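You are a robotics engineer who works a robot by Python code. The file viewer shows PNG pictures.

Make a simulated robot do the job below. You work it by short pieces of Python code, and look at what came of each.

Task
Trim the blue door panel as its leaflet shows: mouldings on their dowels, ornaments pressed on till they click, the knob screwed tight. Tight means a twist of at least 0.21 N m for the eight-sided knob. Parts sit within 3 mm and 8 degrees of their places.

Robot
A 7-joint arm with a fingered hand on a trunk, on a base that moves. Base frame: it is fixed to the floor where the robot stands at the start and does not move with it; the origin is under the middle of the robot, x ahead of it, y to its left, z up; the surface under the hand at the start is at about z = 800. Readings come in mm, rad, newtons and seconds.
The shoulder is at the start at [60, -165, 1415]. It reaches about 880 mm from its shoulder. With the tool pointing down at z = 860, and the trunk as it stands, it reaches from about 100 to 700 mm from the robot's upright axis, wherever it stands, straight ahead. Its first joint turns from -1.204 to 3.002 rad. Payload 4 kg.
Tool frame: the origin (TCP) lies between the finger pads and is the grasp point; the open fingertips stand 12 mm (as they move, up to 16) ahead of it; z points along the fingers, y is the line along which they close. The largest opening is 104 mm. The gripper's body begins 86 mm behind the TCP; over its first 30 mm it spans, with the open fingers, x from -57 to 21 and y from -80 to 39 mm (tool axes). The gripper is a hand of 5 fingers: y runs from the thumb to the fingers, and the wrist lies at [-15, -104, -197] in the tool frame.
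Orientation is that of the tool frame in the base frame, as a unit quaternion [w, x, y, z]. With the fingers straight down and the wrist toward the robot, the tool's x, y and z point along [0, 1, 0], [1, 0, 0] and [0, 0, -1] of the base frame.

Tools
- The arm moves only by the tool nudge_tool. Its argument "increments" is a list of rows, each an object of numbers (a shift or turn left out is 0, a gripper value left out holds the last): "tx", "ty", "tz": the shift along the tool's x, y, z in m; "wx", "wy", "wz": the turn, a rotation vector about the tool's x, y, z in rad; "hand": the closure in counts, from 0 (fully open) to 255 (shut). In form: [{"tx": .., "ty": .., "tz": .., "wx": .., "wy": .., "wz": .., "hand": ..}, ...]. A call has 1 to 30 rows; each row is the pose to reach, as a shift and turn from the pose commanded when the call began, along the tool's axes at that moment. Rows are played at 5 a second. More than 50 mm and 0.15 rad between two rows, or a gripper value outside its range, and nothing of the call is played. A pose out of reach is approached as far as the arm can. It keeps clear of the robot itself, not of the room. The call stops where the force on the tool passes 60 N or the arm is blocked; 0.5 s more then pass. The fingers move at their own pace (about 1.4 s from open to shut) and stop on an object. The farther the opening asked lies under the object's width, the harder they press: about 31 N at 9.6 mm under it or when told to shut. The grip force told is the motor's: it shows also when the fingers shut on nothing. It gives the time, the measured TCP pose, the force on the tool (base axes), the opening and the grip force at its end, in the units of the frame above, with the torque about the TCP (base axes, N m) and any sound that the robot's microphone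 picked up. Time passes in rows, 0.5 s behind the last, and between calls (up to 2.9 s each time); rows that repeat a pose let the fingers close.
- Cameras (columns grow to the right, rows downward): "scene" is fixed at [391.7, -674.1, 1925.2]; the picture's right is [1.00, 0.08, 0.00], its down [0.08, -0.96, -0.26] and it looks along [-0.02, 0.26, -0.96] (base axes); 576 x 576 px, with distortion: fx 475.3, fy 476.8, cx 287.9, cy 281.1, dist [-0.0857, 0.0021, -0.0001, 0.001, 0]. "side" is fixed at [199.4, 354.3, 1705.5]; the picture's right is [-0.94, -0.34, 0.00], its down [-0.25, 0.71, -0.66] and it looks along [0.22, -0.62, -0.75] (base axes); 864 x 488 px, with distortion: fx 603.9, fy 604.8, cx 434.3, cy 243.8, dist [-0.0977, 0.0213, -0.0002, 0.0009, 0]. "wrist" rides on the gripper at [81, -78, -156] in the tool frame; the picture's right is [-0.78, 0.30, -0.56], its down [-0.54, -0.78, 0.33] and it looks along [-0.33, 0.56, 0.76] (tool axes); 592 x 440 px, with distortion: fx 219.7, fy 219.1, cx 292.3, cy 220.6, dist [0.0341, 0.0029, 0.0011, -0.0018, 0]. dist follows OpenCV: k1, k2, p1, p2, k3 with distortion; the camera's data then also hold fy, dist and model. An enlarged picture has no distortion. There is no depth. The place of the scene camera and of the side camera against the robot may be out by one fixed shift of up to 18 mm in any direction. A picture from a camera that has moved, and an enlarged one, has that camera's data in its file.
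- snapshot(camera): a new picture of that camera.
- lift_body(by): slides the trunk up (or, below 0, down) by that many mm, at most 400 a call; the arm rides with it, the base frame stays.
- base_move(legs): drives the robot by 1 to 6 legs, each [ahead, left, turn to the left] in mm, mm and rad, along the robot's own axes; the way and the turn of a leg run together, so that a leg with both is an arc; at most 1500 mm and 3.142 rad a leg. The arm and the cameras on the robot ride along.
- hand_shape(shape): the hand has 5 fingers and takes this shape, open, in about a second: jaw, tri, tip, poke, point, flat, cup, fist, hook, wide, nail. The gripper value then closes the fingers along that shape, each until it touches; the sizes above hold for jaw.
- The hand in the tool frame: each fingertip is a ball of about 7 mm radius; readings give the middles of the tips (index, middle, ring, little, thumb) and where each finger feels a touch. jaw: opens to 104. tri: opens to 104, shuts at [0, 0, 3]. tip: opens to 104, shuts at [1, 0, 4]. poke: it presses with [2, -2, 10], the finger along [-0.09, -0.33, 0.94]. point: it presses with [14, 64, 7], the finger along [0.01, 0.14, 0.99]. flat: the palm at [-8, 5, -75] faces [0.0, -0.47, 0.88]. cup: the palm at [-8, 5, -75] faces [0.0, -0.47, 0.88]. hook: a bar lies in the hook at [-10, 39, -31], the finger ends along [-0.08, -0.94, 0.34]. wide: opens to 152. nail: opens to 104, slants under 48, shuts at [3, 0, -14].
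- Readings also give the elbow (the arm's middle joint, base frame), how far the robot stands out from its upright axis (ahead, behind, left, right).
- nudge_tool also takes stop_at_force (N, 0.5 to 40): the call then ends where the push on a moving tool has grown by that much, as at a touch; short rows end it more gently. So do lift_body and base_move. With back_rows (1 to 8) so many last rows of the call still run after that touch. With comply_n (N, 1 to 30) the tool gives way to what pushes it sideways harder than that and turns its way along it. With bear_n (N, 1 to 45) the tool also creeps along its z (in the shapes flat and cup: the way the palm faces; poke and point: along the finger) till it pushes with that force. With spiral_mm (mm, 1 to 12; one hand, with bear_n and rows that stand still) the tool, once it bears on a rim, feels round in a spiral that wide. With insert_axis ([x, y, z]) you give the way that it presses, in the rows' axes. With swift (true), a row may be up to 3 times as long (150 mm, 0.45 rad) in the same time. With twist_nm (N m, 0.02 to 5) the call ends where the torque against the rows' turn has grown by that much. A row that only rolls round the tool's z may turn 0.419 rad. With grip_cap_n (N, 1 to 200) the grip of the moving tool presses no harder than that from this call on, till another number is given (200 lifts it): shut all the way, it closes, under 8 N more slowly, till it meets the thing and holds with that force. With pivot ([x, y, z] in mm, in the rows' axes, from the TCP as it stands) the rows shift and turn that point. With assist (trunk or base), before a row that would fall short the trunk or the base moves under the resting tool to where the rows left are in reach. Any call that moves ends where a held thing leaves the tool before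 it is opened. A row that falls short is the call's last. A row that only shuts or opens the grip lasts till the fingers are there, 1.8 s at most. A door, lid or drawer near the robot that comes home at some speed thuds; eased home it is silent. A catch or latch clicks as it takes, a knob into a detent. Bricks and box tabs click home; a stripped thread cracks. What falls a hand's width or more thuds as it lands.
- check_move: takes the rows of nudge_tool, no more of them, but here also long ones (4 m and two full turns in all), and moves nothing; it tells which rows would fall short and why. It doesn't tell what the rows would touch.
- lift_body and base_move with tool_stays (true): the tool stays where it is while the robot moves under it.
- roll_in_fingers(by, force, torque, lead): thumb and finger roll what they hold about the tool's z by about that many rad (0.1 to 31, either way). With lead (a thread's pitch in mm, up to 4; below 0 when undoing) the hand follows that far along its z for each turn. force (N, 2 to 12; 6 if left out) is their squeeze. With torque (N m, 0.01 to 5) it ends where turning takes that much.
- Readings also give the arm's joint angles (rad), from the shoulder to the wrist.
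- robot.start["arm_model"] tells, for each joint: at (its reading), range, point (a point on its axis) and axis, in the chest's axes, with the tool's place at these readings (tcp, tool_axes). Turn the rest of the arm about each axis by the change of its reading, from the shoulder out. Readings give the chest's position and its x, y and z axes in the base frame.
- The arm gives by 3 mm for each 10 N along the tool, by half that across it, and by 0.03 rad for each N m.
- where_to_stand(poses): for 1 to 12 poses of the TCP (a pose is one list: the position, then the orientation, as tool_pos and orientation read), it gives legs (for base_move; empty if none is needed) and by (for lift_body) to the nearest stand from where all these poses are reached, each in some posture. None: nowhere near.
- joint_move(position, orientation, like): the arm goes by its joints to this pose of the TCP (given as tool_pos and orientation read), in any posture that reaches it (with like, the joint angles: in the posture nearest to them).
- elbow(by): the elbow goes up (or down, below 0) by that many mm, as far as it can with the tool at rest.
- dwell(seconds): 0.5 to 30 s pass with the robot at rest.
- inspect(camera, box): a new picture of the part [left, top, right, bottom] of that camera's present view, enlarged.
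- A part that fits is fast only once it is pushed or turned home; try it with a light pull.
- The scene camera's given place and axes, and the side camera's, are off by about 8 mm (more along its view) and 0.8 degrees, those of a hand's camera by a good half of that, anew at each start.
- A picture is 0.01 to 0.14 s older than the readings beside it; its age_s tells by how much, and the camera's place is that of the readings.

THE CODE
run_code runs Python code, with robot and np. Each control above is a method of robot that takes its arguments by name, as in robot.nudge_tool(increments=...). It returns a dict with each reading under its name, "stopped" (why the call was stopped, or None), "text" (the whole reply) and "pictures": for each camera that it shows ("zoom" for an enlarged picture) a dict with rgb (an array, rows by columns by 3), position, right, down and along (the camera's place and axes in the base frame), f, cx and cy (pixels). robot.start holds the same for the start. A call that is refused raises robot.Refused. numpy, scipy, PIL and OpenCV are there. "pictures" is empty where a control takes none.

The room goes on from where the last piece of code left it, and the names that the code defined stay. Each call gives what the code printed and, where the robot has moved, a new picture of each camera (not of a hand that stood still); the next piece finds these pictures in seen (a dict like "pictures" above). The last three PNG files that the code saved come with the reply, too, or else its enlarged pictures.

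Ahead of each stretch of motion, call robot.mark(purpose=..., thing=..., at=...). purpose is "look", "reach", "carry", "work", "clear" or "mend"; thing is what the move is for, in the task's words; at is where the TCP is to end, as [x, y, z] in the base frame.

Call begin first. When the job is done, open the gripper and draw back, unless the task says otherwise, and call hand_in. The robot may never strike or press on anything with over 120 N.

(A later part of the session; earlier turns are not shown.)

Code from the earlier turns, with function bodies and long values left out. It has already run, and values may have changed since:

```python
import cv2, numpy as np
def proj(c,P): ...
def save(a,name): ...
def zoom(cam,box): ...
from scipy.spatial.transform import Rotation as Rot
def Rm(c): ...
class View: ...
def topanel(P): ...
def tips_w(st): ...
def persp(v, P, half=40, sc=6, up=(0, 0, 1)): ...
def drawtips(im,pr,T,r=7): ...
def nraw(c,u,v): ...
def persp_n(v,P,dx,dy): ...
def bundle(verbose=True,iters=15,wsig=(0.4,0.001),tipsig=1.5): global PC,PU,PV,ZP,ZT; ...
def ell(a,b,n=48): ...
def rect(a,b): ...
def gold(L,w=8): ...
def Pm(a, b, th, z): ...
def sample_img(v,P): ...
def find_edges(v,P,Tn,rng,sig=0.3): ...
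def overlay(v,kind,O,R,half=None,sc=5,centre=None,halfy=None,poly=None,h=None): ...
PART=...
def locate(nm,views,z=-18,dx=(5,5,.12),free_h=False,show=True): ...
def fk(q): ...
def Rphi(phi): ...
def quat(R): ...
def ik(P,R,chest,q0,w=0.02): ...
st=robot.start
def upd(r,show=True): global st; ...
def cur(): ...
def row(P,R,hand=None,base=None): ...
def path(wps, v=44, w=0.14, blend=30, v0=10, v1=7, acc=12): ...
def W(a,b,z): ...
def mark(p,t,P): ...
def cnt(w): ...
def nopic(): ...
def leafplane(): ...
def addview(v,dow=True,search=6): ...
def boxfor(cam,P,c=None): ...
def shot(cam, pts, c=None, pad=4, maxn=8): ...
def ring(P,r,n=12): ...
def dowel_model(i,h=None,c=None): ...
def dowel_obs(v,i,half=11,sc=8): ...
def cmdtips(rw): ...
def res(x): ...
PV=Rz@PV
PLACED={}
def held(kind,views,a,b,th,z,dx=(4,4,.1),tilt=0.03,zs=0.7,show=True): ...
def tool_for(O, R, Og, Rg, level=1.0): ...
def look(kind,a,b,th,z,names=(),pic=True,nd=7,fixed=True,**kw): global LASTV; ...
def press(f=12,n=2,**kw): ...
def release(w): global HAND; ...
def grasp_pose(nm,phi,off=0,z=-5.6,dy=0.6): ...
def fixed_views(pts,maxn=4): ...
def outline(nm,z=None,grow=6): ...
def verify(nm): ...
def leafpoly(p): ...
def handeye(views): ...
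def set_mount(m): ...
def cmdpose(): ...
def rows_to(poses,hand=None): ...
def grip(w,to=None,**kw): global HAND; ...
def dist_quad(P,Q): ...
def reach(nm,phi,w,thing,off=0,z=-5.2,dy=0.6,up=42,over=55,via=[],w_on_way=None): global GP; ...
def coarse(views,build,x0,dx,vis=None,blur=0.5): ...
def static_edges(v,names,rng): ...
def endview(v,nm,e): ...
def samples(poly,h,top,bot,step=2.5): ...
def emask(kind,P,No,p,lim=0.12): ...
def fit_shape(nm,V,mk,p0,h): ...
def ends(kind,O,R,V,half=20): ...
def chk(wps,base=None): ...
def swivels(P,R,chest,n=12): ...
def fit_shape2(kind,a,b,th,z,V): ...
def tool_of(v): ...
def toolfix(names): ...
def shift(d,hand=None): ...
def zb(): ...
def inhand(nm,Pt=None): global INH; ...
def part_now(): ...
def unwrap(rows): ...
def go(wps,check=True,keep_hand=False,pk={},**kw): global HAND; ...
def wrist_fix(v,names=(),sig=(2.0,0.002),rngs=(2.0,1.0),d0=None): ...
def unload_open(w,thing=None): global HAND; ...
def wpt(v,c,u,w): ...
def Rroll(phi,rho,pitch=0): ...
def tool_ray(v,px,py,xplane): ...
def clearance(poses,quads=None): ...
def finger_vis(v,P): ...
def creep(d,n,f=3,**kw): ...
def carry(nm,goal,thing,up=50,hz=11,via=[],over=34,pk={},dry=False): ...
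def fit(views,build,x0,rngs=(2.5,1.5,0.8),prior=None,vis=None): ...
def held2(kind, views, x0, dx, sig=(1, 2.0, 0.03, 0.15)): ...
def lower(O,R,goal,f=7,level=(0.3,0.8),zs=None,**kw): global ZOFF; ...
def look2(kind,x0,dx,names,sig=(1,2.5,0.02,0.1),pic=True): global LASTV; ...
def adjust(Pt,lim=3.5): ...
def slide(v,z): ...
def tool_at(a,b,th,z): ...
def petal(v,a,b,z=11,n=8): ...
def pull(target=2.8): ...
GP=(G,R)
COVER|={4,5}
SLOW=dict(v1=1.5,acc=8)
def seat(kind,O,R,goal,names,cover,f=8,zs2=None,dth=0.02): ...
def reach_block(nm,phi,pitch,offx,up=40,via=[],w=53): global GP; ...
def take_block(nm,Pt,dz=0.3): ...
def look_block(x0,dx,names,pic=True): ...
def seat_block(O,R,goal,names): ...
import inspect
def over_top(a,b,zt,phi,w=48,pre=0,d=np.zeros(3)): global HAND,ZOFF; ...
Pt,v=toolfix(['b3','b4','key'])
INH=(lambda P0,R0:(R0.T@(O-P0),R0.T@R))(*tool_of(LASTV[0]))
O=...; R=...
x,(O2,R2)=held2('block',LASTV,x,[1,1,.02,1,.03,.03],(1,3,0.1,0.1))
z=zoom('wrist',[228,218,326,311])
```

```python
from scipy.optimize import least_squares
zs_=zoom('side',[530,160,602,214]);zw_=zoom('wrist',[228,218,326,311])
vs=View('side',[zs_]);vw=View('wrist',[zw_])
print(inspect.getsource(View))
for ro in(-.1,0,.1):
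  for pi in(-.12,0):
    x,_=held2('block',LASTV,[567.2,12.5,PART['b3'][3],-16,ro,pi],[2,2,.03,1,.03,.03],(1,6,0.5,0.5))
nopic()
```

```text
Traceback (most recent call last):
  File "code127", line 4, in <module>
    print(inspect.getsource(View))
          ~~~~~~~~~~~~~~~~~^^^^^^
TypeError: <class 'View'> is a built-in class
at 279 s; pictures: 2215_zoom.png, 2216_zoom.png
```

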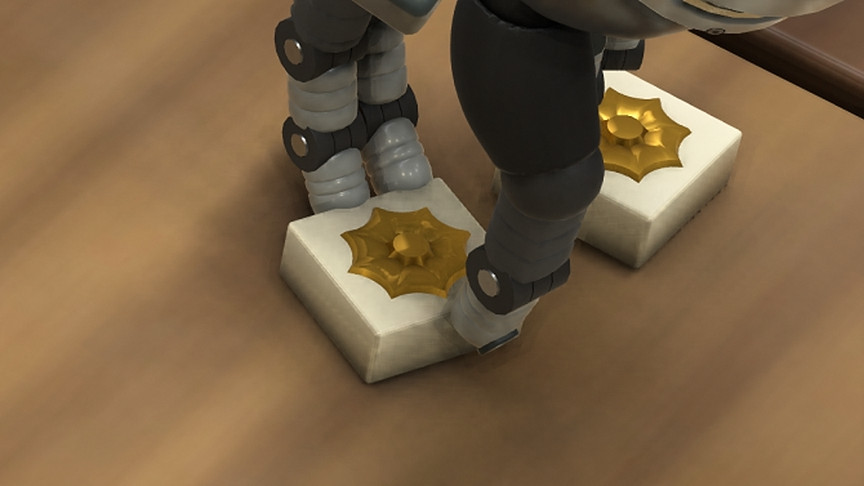

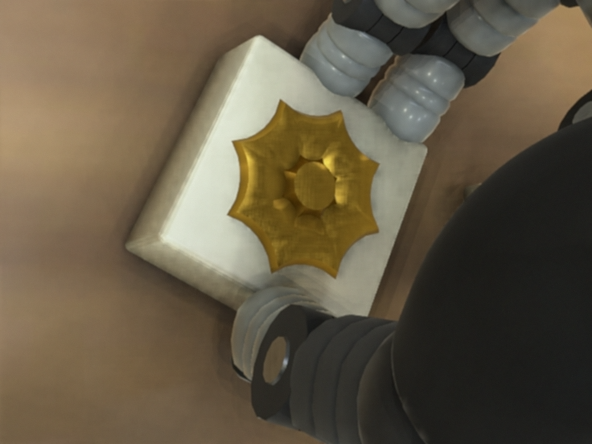

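```python
res=[]
for ro in(-.1,0,.1):
  for pi in(-.2,-.1,0.1):
    x,OR=held2('block',LASTV,[567.2,12.5,PART['b3'][3],-15.5,ro,pi],[2,2,.03,1,.03,.03],(1,6,0.5,0.5));res.append((x,OR))
ts=vs.tiles()[0];tw=vw.tiles()[0]
h=20.6
obs=[(ts,[-h,h,15.7],(289,223)),(ts,[-h,-h,15.7],(379,334)),(ts,[h,h,15.7],(439,178)),(ts,[-h,-h,0.3],(367,384)),(ts,[-h,h,0.3],(279,272)),
     (tw,[-h,h,15.7],(259,34)),(tw,[-h,-h,15.7],(160,238)),(tw,[h,h,15.7],(428,146)),(tw,[-h,-h,.3],(124,247)),(tw,[-h,h,.3],(222,57))]
def f(x):
    O_,R_=Pm(*x[:4]);R_=R_@Rot.from_rotvec([x[4],x[5],0]).as_matrix()
    return np.r_[np.concatenate([proj(t,(O_+R_@np.array(p)+(x[6:9] if t is tw else 0))[None])[0]-q for t,p,q in obs]),x[6:9]*1.0]
s=least_squares(f,[567,12.5,-.45,-17,0,0,0,0,0]);print(s.x[:2],np.degrees(s.x[[2,4,5]]),s.x[3],s.x[6:],s.fun);nopic()
```

```text
held uv [568.02  11.5 ] th -26.10 z -13.97 tilt [-1.2  -8.86] ([49, 53, 22], 0.01) sd [0.15 0.17 0.29 0.2  0.51 0.42]
held uv [566.95  12.13] th -26.43 z -15.93 tilt [-1.57 -3.65] ([65, 55, 22], 0.01) sd [0.12 0.13 0.26 0.2  0.38 0.37]
held uv [566.39  12.05] th -25.94 z -15.71 tilt [-1.2  -0.61] ([65, 41, 19], 0.01) sd [0.19 0.17 0.3  0.24 0.38 0.44]
held uv [568.08  11.36] th -26.36 z -13.80 tilt [-1.01 -9.33] ([41, 53, 20], 0.0) sd [0.17 0.16 0.31 0.2  0.49 0.49]
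held uv [566.98  12.16] th -26.36 z -15.93 tilt [-1.37 -3.7 ] ([65, 55, 22], 0.0) sd [0.13 0.14 0.27 0.22 0.39 0.38]
held uv [566.42  12.03] th -26.04 z -15.68 tilt [-1.15 -0.74] ([65, 42, 19], 0.0) sd [0.19 0.16 0.3  0.24 0.38 0.44]
held uv [567.73  11.57] th -26.57 z -14.22 tilt [-0.61 -7.75] ([59, 54, 22], 0.01) sd [0.14 0.15 0.31 0.22 0.48 0.42]
held uv [566.95  12.11] th -26.48 z -15.86 tilt [-1.2  -3.67] ([66, 56, 22], 0.01) sd [0.12 0.13 0.28 0.23 0.39 0.39]
held uv [566.51  12.1 ] th -26.08 z -15.88 tilt [-0.95 -0.76] ([65, 42, 19], 0.01) sd [0.18 0.15 0.3  0.24 0.37 0.46]
[564.73  12.6 ] [-26.25  -0.93   0.27] -15.995167797835574 [-0.67 -0.19 -0.02] [-0.52  0.82 -0.65  0.97 -0.13  0.18  1.16 -1.44  0.3  -0.52 -0.41  0.08 -0.18 -0.35 -0.25  1.55  1.11  0.55 -0.41 -1.94 -0.67 -0.19 -0.02]
at 279 s; pictures: none, as the robot has not moved
```

```python
x,(O,R)=held2('block',LASTV,[564.9,12.6,np.radians(-26.2),-16,-.01,0],[.6,.6,.01,.5,.01,.01],(1,3,0.1,0.1))
save(np.hstack([overlay(v,'block',O,R,half=32,sc=6) for v in LASTV]),'q2.png')
```

```text
held uv [566.95  12.16] th -26.37 z -15.95 tilt [-1.52 -3.67] ([65, 55, 22], 0.01) sd [0.13 0.14 0.26 0.2  0.38 0.38]
at 279 s; pictures: q2.png
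```

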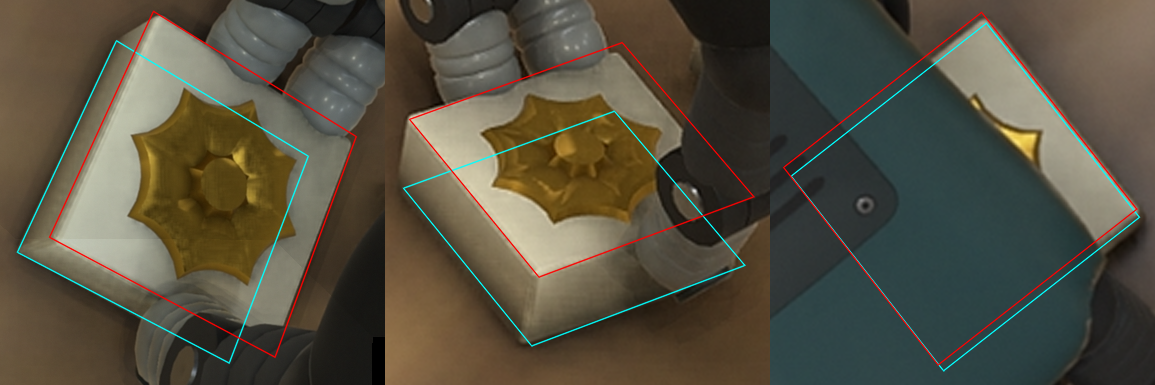

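```python
x=s.x;O3,R3=Pm(*x[:4]);R3=R3@Rot.from_rotvec([x[4],x[5],0]).as_matrix()
save(np.hstack([overlay(v,'block',O3,R3,half=32,sc=6) for v in LASTV]),'q2.png')
print(vs.pose()[0],LASTV[1].pose()[0],vw.pose()[0],LASTV[0].pose()[0])
im=zs_['rgb'].copy()
for t,p,q in obs[:5]: cv2.circle(im,q,3,(255,0,0),1)
im2=zw_['rgb'].copy()
for t,p,q in obs[5:]: cv2.circle(im2,q,3,(255,0,0),1)
save(np.hstack([im[:440,200:560],im2]),'z1.png')
```

```text
[ 205.33  332.73 1700.98] [ 205.33  332.73 1700.98] [ 269.42 -526.49  983.26] [ 269.1  -527.29  983.9 ]
Traceback (most recent call last):
  File "code130", line 8, in <module>
    save(np.hstack([im[:440,200:560],im2]),'z1.png')
         ~~~~~~~~~^^^^^^^^^^^^^^^^^^^^^^^^
ValueError: all the input array dimensions except for the concatenation axis must match exactly, but along dimension 0, the array at index 0 has size 440 and the array at index 1 has size 444
at 279 s; pictures: q2.png
```

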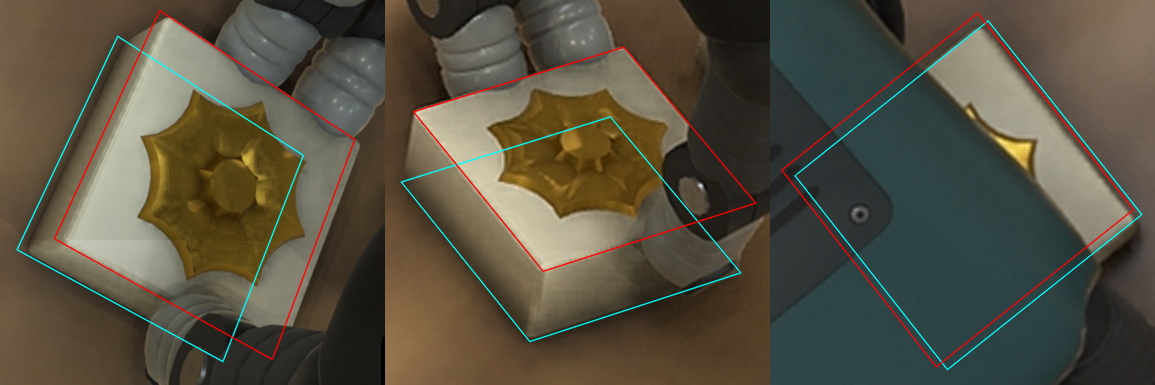

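```python
P0,R0=tool_of(vw);INH=(R0.T@(O3+s.x[6:9]-P0),R0.T@R3);print(INH)
carry('b3',(185.9,116,0),'corner block',up=55,over=42,hz=19,pk=SLOW)
N3=['wsB','wlA','gsB','glB','studB','leafB']
O,R=look_block([*part_now(),0,0],[5,5,.12,3,.06,.06],N3)
```

```text
(array([ 5.81,  0.02, 16.7 ]), array([[-1.  , -0.  , -0.  ],
       [-0.  ,  1.  , -0.05],
       [ 0.  , -0.05, -1.  ]]))
leaflet clearance (33, 13, 0, 0)
t283 uvz(192.1 116.3 38.4) phi 0.3 tilt(-0.1 -3.1) F[-0.1, -0.3, -0.6] T[0.01, 0.02, -0.04] w34.9 g18.7 | touch: [[7.7, 22.0, 3.7], [-9.0, 20.9, 4.0], -, -, [0.3, -21.0, 3.2]] ; joints allow a turn about the tool's z of: [1.222, -0.698]
held uv [185.92 116.19] th 0.22 z 18.86 tilt [0.85 0.16] ([65, 58], 0.01) sd [0.15 0.19 0.26 0.3  0.4  0.31]
at 283 s; pictures: scene, wrist, side, q.png
```

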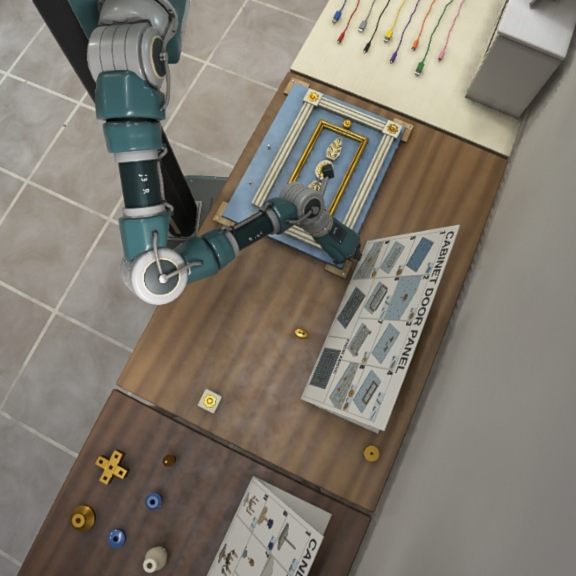

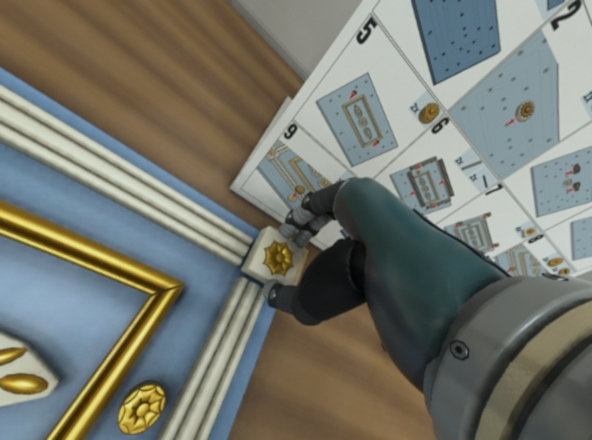

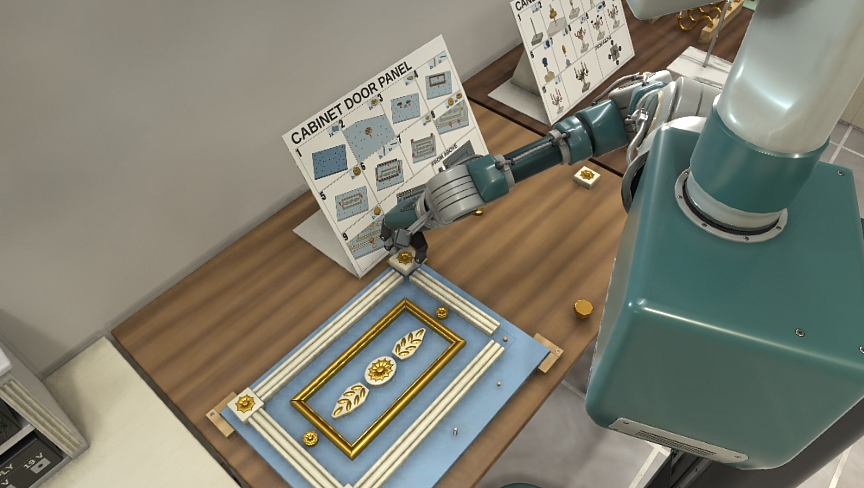

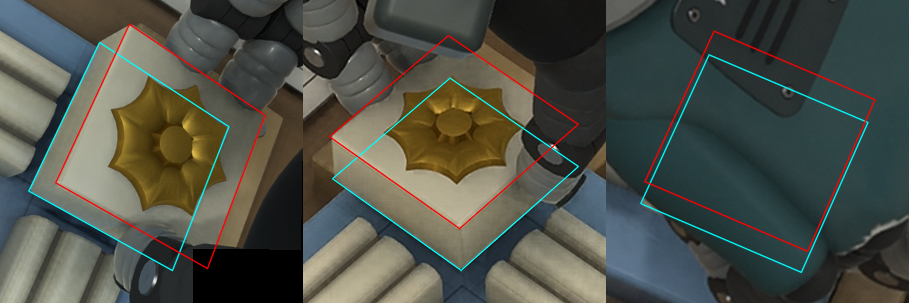

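```python
O,R=seat_block(O,R,(185,115,0),N3)
```

```text
t285 uvz(191.2 117.5 27.6) phi -0.1 tilt(0.3 -3.8) F[-0.8, -0.1, 0.8] T[0.02, 0.0, -0.01] w34.9 g18.6 | touch: [[8.0, 21.4, 3.2], [-8.9, 21.2, 3.7], -, -, [-0.2, -20.5, 1.9]] ; joints allow a turn about the tool's z of: [2.094, -0.698]
   part bottom at 8.0
held uv [185.98 116.99] th 0.36 z 7.63 tilt [-1.17 -0.55] ([64, 53], 0.0) sd [0.16 0.19 0.28 0.3  0.39 0.32]
t287 uvz(190.2 114.9 23.1) phi -0.1 tilt(0.1 -3.7) F[-0.1, -0.4, -0.5] T[-0.01, -0.02, 0.01] w35.2 g19.2 | touch: [[7.8, 22.1, 4.0], [-9.5, 22.2, 4.6], -, -, [-1.1, -20.9, 3.3]] ; joints allow a turn about the tool's z of: [2.094, -0.698] ; stopped in row 8: the force on the tool changed by as much as was asked; the commanded pose now lies on the row's line, as far along as the tool got
   part bottom at 4.6
held uv [185.62 115.58] th 1.63 z 3.17 tilt [-0.33 -0.59] ([60, 46], 0.0) sd [0.2  0.23 0.32 0.35 0.41 0.38]
at 287 s; pictures: scene, wrist, side, q.png
```

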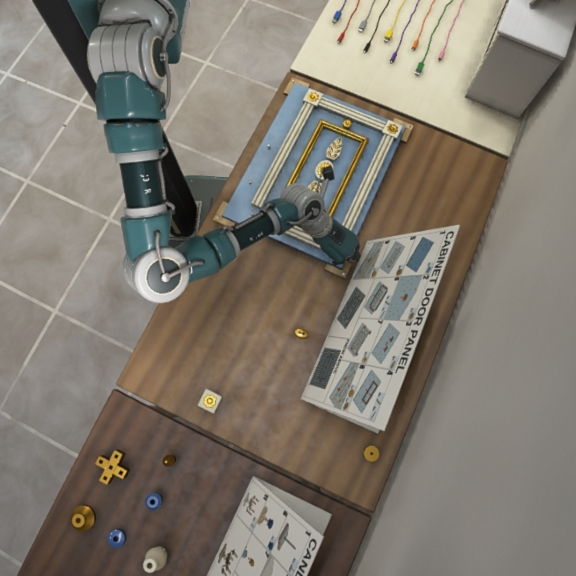

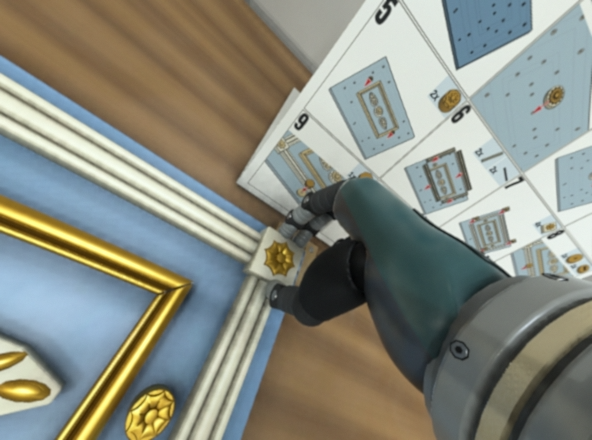

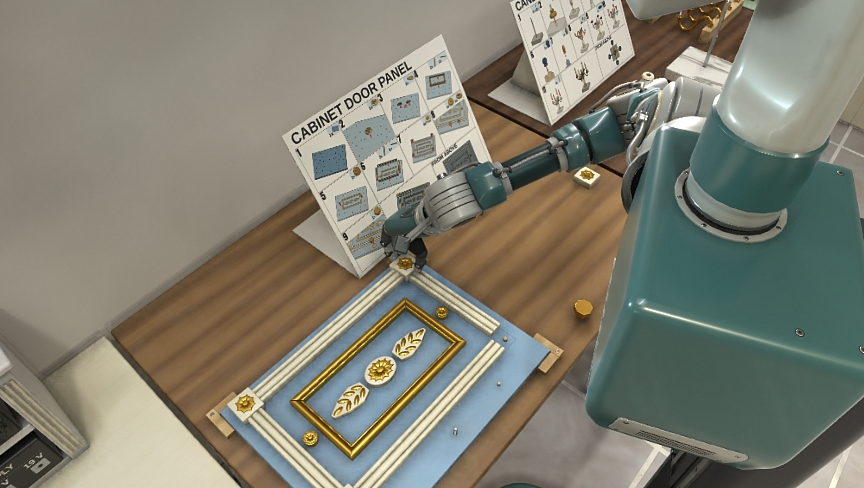

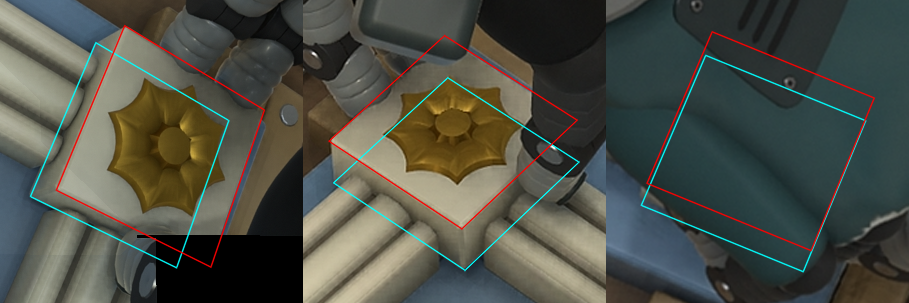

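```python
over_top(185,115,24,0)
O,R=look_block([185,115,0,3,0,0],[2,2,.06,2,.08,.08],N3,True)
assert abs(topanel(O)[0]-185)<2.2 and abs(topanel(O)[1]-115)<2.2 and O[2]-ZP<5
r=press(14,n=4)
```

```text
t291 uvz(186.2 113.9 37.9) phi -0.3 tilt(0.1 0.1) F[-0.9, -0.7, 0.5] T[0.02, -0.01, 0.01] w0.0 g27.5 | joints allow a turn about the tool's z of: [3.665, -0.873]
held uv [185.5  115.29] th 0.62 z 1.21 tilt [ 0.79 -1.47] ([59, 59, 2], 0.01) sd [0.19 0.17 0.28 0.3  0.35 0.49]
t293 uvz(184.7 115.6 28.5) phi -0.0 tilt(-0.3 0.6) F[1.4, 0.2, 14.8] T[0.06, -0.06, 0.02] w0.0 g31.2 | mean force: [0.23, -0.32, 9.3] ; joints allow a turn about the tool's z of: [1.396, -0.873] ; heard: snap
   part bottom at -0.2
at 293 s; pictures: scene, wrist, side, q.png
```

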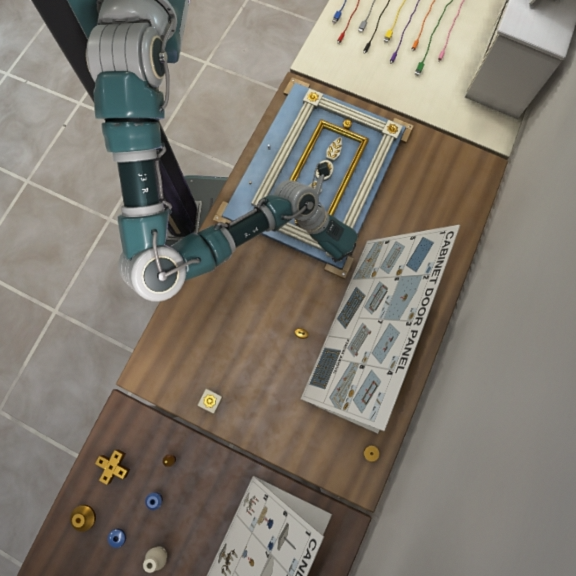

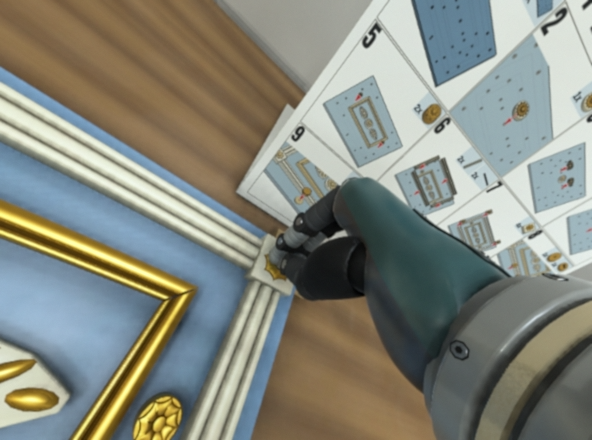

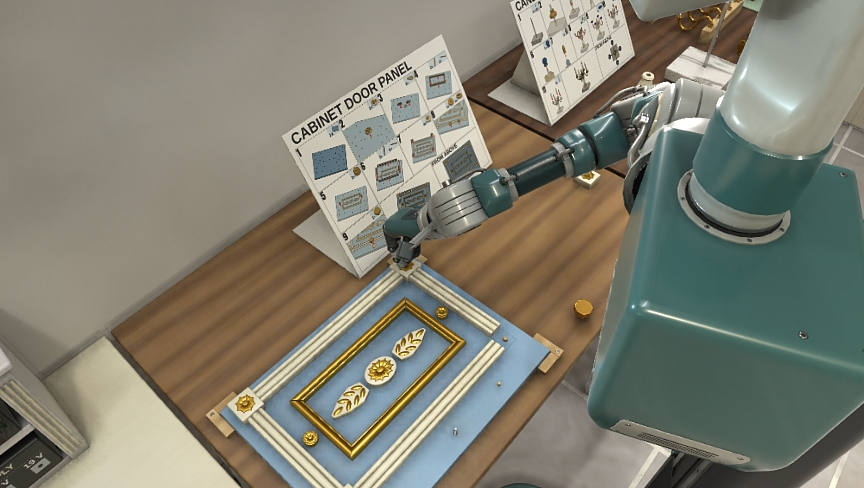

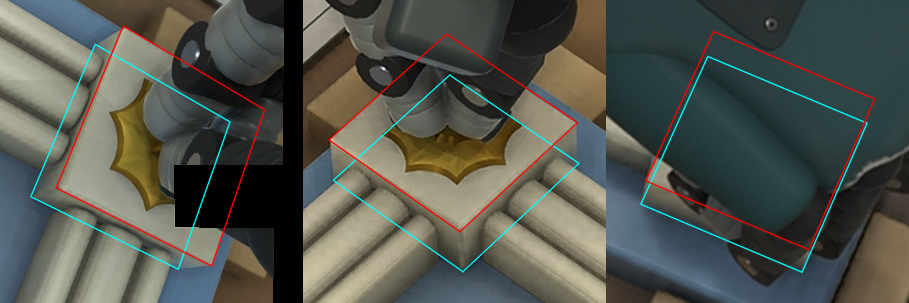

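```python
PART['b3']=['block',185,115,0];PLACED['b3']=1;COVER.add(3)
reach_block('b4',np.degrees(PART['b4'][3]),-6,0,up=45)
Pt,v=toolfix(['b4','key'])
print('goal',topanel(GP[0])-[0,0,ZP])
V=verify('b3')
z=zoom('wrist',[225,205,343,298]);save(z['rgb'],'z.png')
```

```text
leaflet clearance (39, 0, 0, 0)
t299 uvz(636.1 -1.6 -0.1) phi -0.4 tilt(0.0 5.8) F[0.1, 0.6, 0.0] T[-0.01, -0.01, 0.01] w51.8 g0.0 | joints allow a turn about the tool's z of: [0.175, -1.222]
wrist fix: dowels [] edges 46 med 0.24 [ 0.66 -0.93  0.43  0.17 -0.21  0.29]
tcp by camera [635.81  -0.98   0.85] cam reading [635.7   -2.11   0.4 ] commanded [635.33  -2.37  -0.76]
goal [635.34  -2.18  -0.6 ]
held uv [185.09 115.1 ] th 1.28 z 0.08 tilt [-0.04  0.06] ([78, 80], 0.0) sd [0.07 0.09 0.15 0.08 0.26 0.24]
at 299 s; pictures: scene, wrist, side, z.png
```

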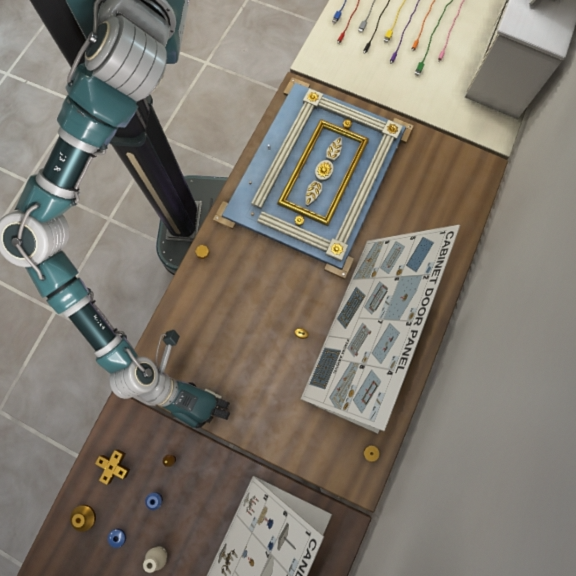

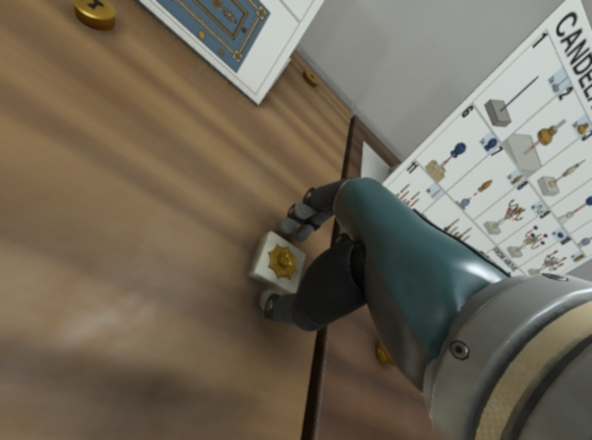

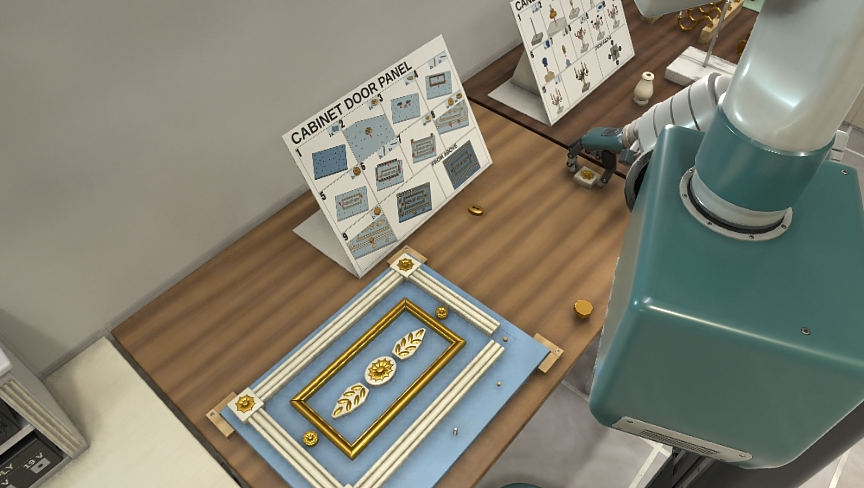

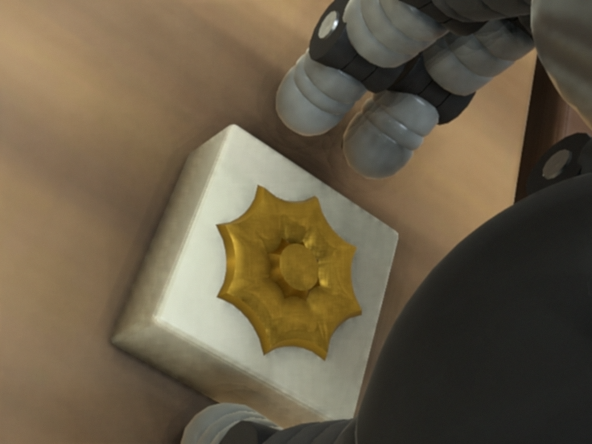

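```python
take_block('b4',Pt,dz=-0.2)
O,R=look_block([*PART['b4'][1:],-18,0,0],[3,3,.1,2,.06,.06],['key'],True)
print((lambda P0,R0:(R0.T@(O-P0),R0.T@R))(*tool_of(LASTV[0])),st['fingertips'])
print(carry('b4',(185.9,-116,0),'corner block',up=55,over=42,hz=19,dry=True))
```

```text
shift [-0.47 -1.2  -1.65]
t300 uvz(635.1 -2.9 0.2) phi -0.4 tilt(0.0 5.8) F[0.0, -0.6, 0.6] T[0.01, 0.02, -0.01] w33.5 g24.8 | touch: [[8.8, 22.2, 3.0], [-8.2, 21.8, 3.2], -, -, [-0.6, -20.1, 2.4]] ; joints allow a turn about the tool's z of: [0.175, -1.222]
in hand [-0.01 -2.04 17.08]
held uv [635.14  -0.95] th -1.11 z -17.45 tilt [1.11 0.11] ([55, 60, 9], 0.01) sd [0.11 0.21 0.32 0.15 0.53 0.23]
(array([-0.96, -0.21, 18.07]), array([[-1.  , -0.01, -0.  ],
       [-0.01,  1.  ,  0.09],
       [ 0.  ,  0.09, -1.  ]])) [[9.0, 26.2, 4.4], [-9.0, 25.8, 3.4], [-23.9, -6.6, -61.6], [-35.6, -8.6, -66.4], [1.1, -24.6, 2.7]]
leaflet clearance (153, 0, 0, 1)
(16, 'every row is in reach')
at 300 s; pictures: scene, wrist, side, q.png
```

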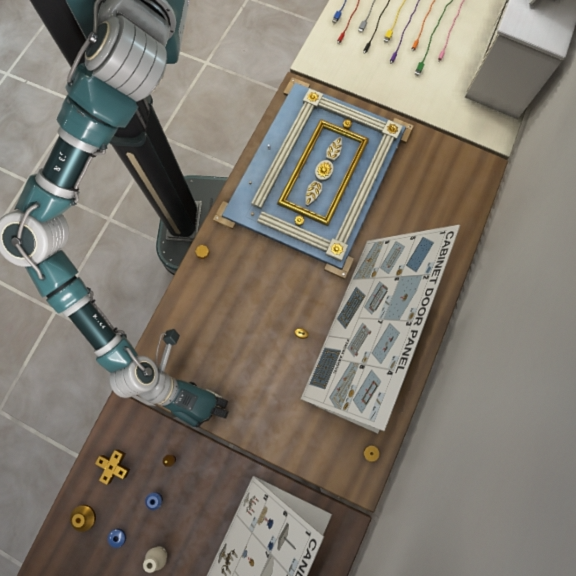

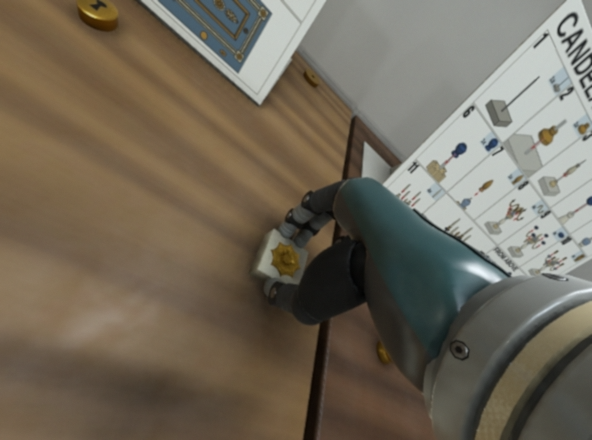

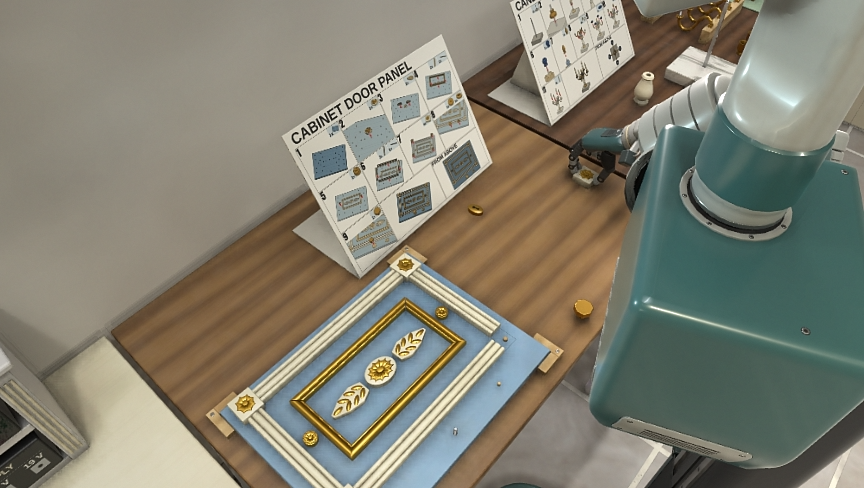

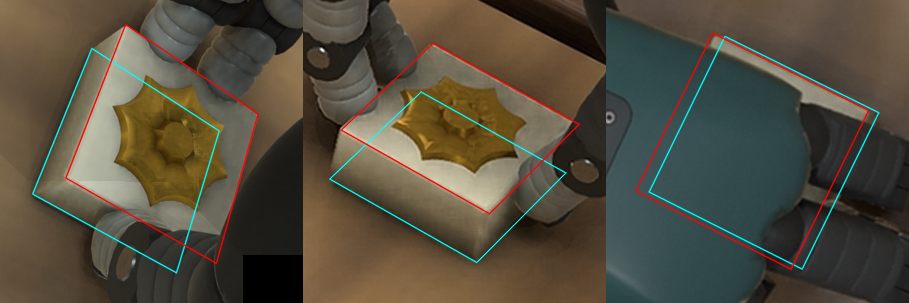

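```python
INH=(lambda P0,R0:(R0.T@(O-P0),R0.T@R))(*tool_of(LASTV[0]))
carry('b4',(185.9,-116,0),'corner block',up=55,over=42,hz=19,pk=SLOW)
N4=['wsB','wlB','gsB','glA','studB','leafB']
O,R=look_block([*part_now(),0,0],[5,5,.12,3,.06,.06],N4)
```

```text
leaflet clearance (153, 0, 0, 1)
t305 uvz(185.0 -117.0 35.9) phi 0.4 tilt(-0.1 4.9) F[-0.7, 0.1, 0.2] T[-0.03, -0.03, 0.04] w35.0 g19.1 | touch: [[8.1, 22.1, 3.6], [-8.3, 22.3, 2.7], -, -, [-0.3, -19.7, 2.6]] ; joints allow a turn about the tool's z of: [0.698, -1.571]
held uv [ 185.54 -116.43] th -0.30 z 19.85 tilt [-0.23 -0.14] ([57, 52, 2], 0.0) sd [0.15 0.24 0.28 0.34 0.46 0.33]
at 305 s; pictures: scene, wrist, side, q.png
```

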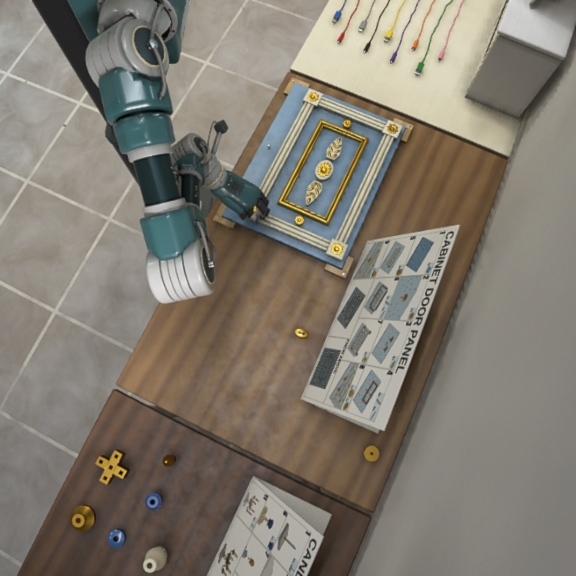

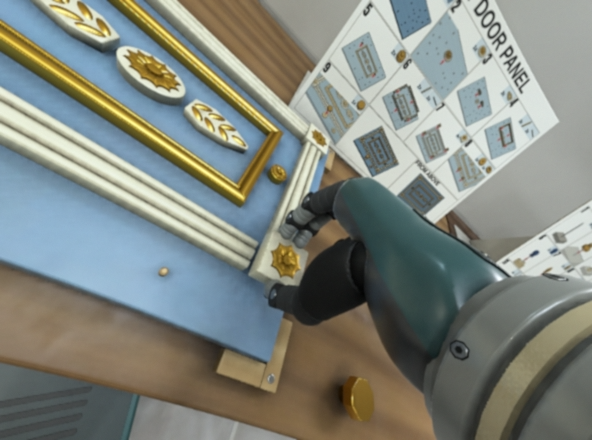

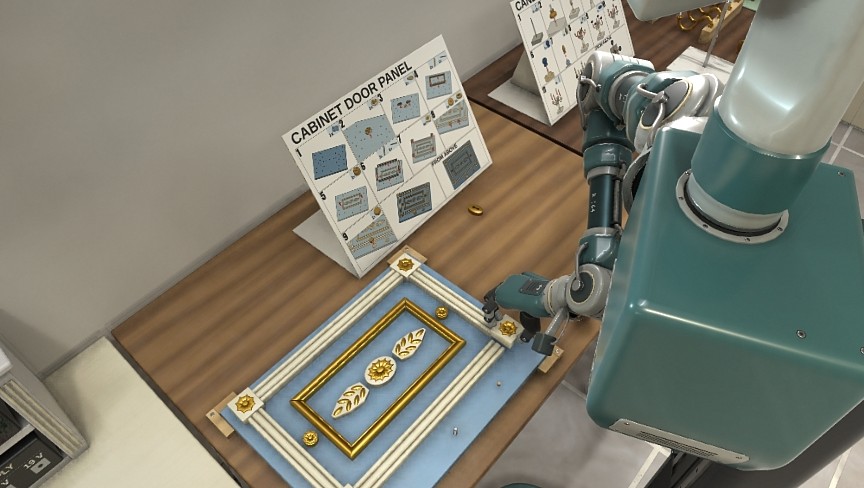

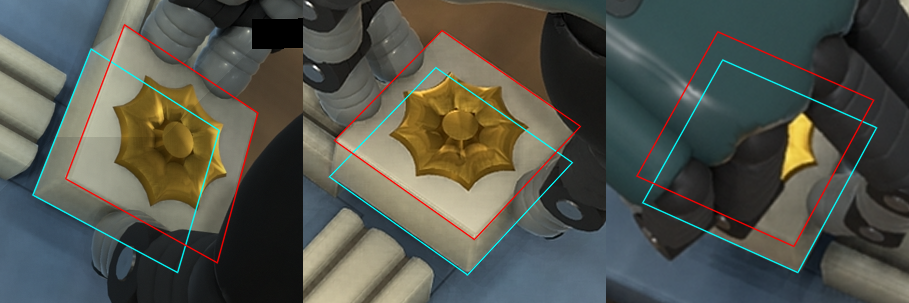

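```python
O,R=seat_block(O,R,(185,-115,0),N4)
```

```text
t306 uvz(186.2 -117.6 26.4) phi 0.8 tilt(-0.1 4.9) F[-1.1, 0.3, 0.0] T[0.0, 0.01, -0.03] w35.0 g18.8 | touch: [[8.7, 21.9, 4.6], [-8.5, 22.5, 3.0], -, -, [-0.2, -20.5, 2.8]] ; joints allow a turn about the tool's z of: [0.698, -1.571]
   part bottom at 10.2
held uv [ 185.4  -116.65] th 0.62 z 10.58 tilt [-0.24  0.2 ] ([57, 52, 2], 0.0) sd [0.17 0.19 0.27 0.28 0.45 0.33]
t308 uvz(184.4 -114.7 23.3) phi 0.2 tilt(0.0 5.5) F[-2.3, -0.5, 1.5] T[0.03, -0.02, -0.02] w35.0 g19.4 | touch: [[7.7, 22.2, 3.8], [-8.0, 21.2, 2.8], -, -, [0.2, -20.4, 3.0]] ; joints allow a turn about the tool's z of: [0.698, -1.571] ; stopped in row 6: the force on the tool changed by as much as was asked; the commanded pose now lies on the row's line, as far along as the tool got
   part bottom at 6.2
held uv [ 184.93 -114.31] th 0.18 z 5.63 tilt [ 0.35 -0.17] ([51, 46, 2], 0.0) sd [0.2  0.2  0.27 0.33 0.41 0.32]
at 308 s; pictures: scene, wrist, side, q.png
```

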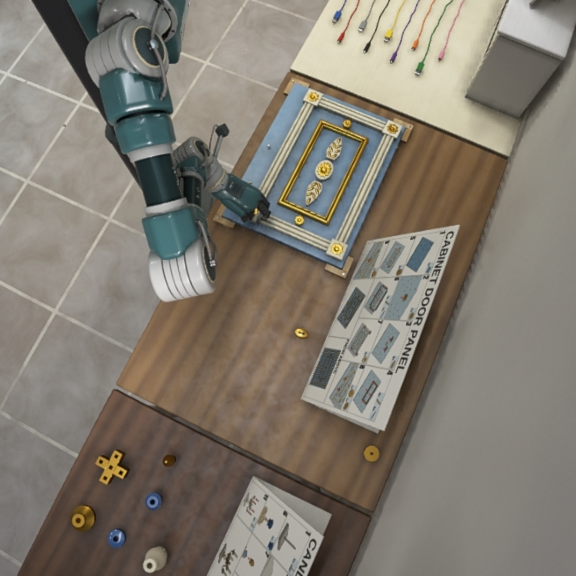

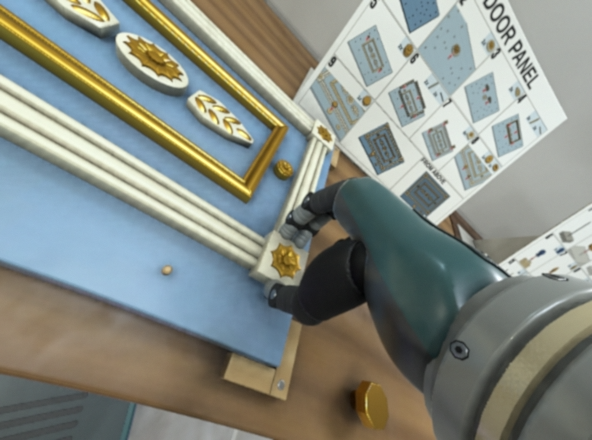

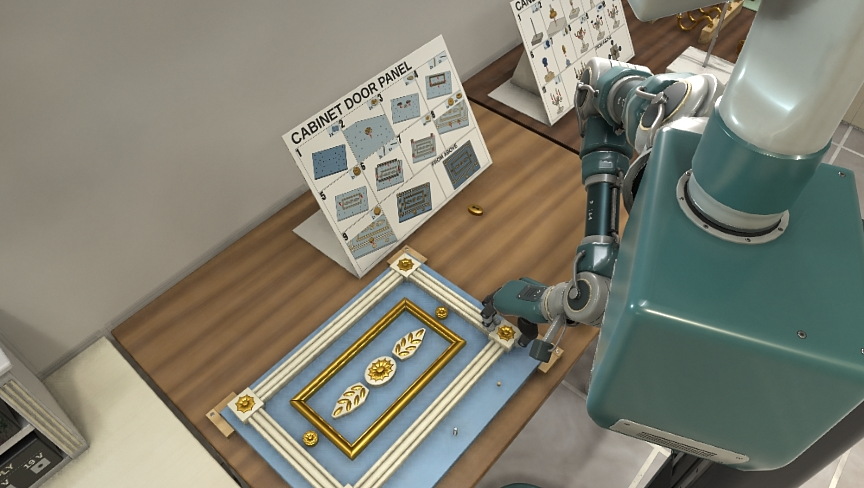

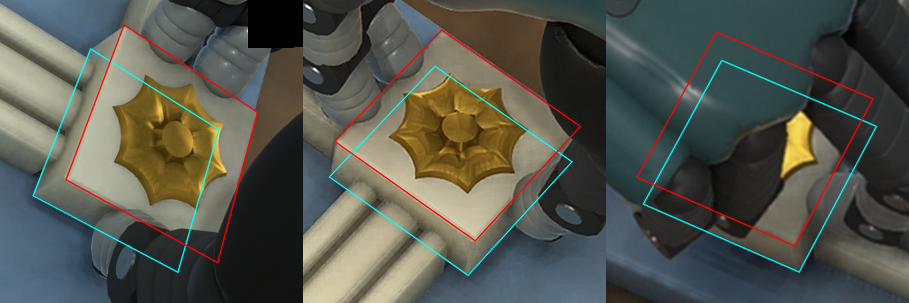

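```python
over_top(185,-115,24,0,pre=0.4,d=-0.9*PV)
O,R=look_block([185,-115,0,3,0,0],[2,2,.06,2.5,.08,.08],N4,True)
assert abs(topanel(O)[0]-185)<1.8 and abs(topanel(O)[1]+115)<1.8 and O[2]-ZP<4.5
r=press(14,n=4)
```

```text
t313 uvz(185.1 -116.3 37.0) phi -0.0 tilt(0.2 0.3) F[-0.9, -0.3, -0.6] T[-0.03, 0.0, 0.01] w0.2 g31.5 | joints allow a turn about the tool's z of: [0.873, -1.396]
held uv [ 186.73 -115.92] th -0.75 z 4.22 tilt [ 0.3  -7.53] ([68, 53, 4], 0.02) sd [0.14 0.13 0.27 0.23 0.34 0.5 ]
t314 uvz(183.9 -115.9 28.9) phi -0.1 tilt(-0.2 0.4) F[-2.1, -4.8, 15.4] T[0.02, -0.08, -0.02] w0.2 g30.7 | mean force: [0.02, -0.63, 8.42] ; joints allow a turn about the tool's z of: [1.047, -1.571] ; heard: snap
   part bottom at 0.2
at 314 s; pictures: scene, wrist, side, q.png
```

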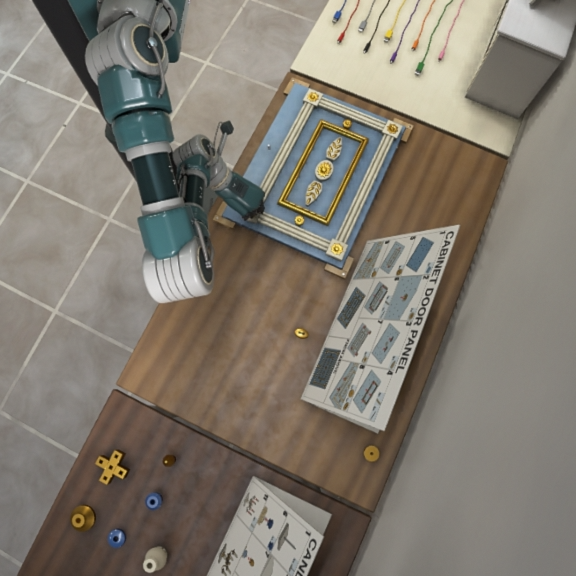

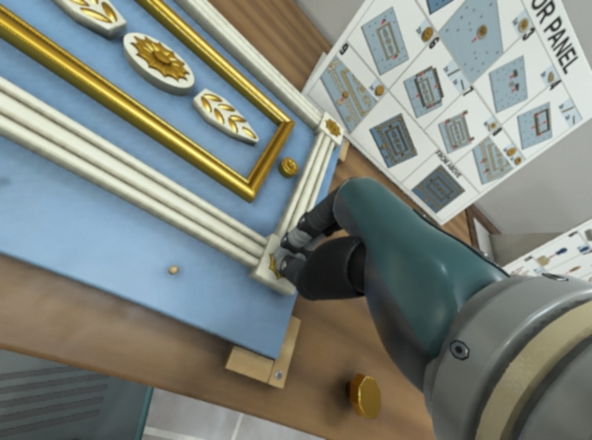

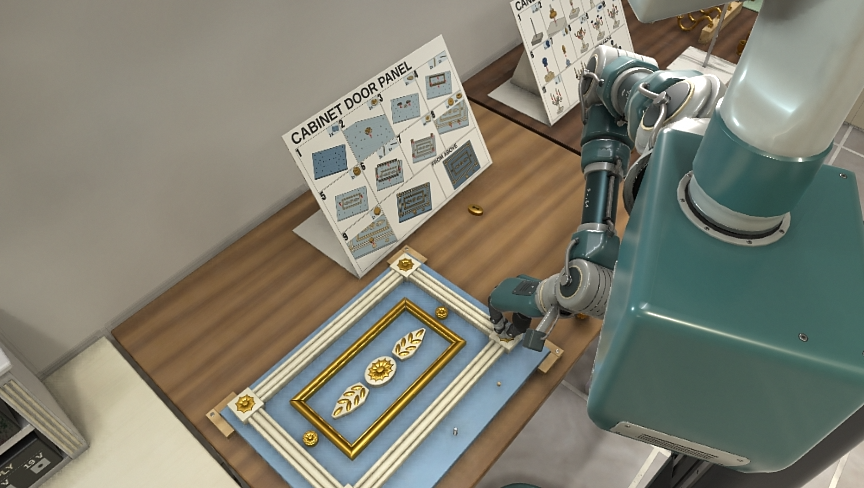

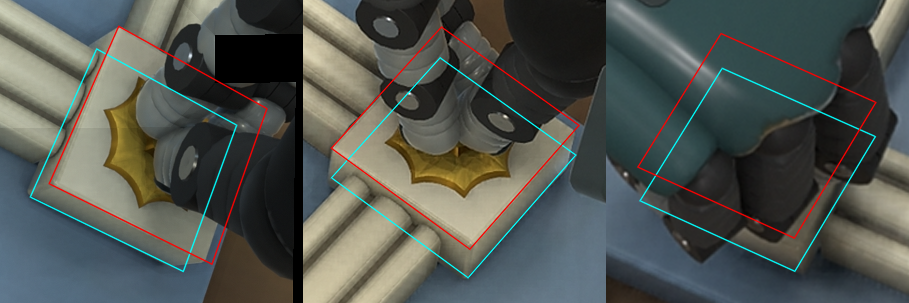

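```python
PART['b4']=['block',185,-115,0];PLACED['b4']=1;COVER.add(8)
a=zoom('side',[432,92,482,142]);b=zoom('side',[338,208,408,268]);c=zoom('side',[432,130,492,195])
print(a['rgb'].shape,b['rgb'].shape,c['rgb'].shape)
save(a['rgb'],'a.png');save(b['rgb'],'b.png');save(c['rgb'],'c.png')
```

```text
(486, 864, 3) (486, 864, 3) (486, 864, 3)
at 314 s; pictures: a.png, b.png, c.png
```

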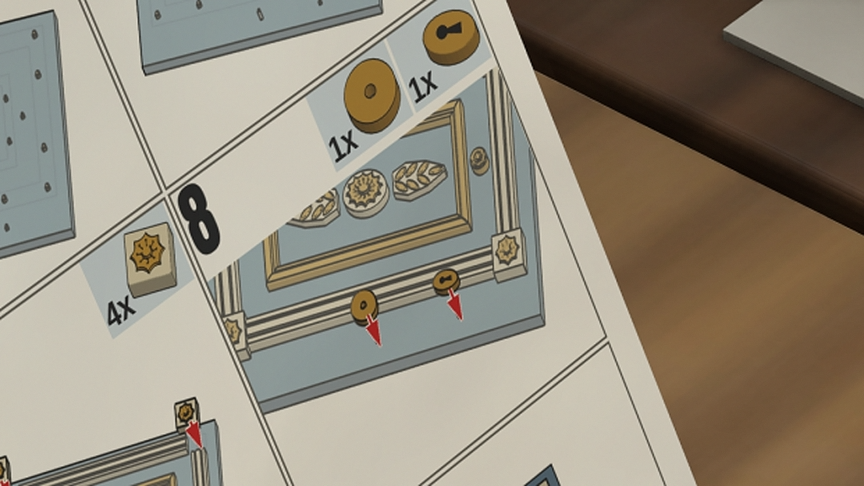

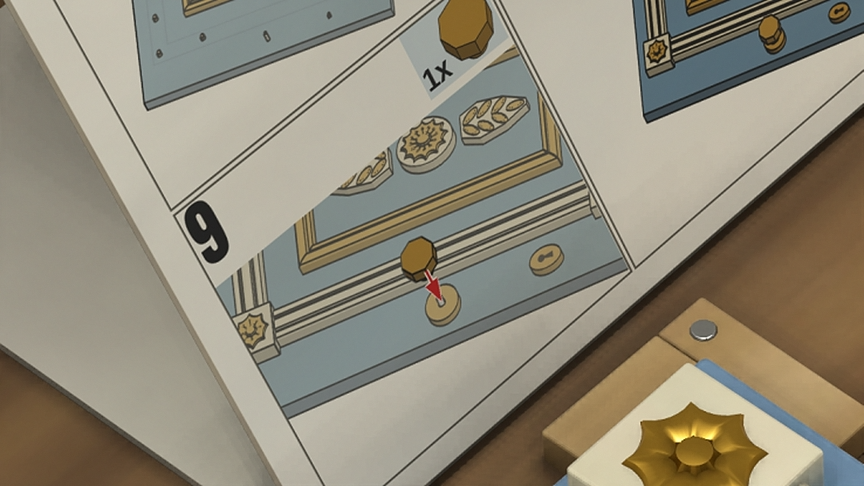

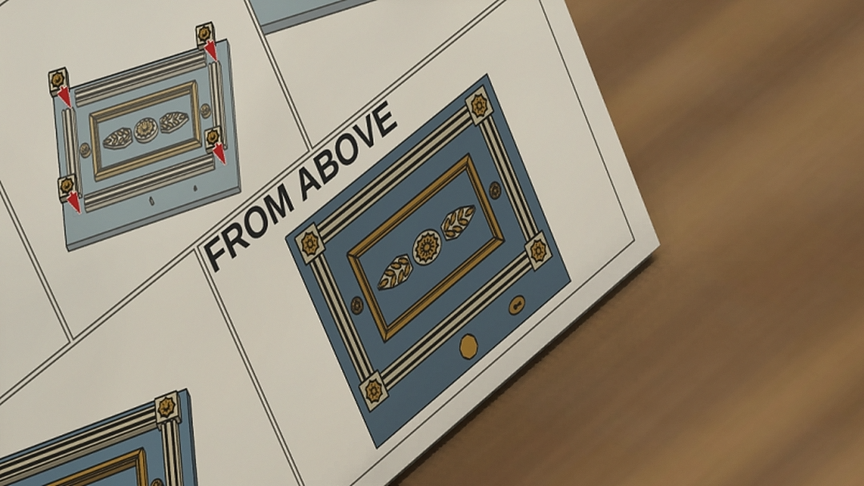

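```python
a=zoom('wrist',[450,125,548,198]);b=zoom('wrist',[305,50,403,123]);c=zoom('wrist',[320,360,418,433])
save(a['rgb'],'a.png');save(b['rgb'],'b.png');save(c['rgb'],'c.png')
```

```text
at 314 s; pictures: a.png, b.png, c.png
```

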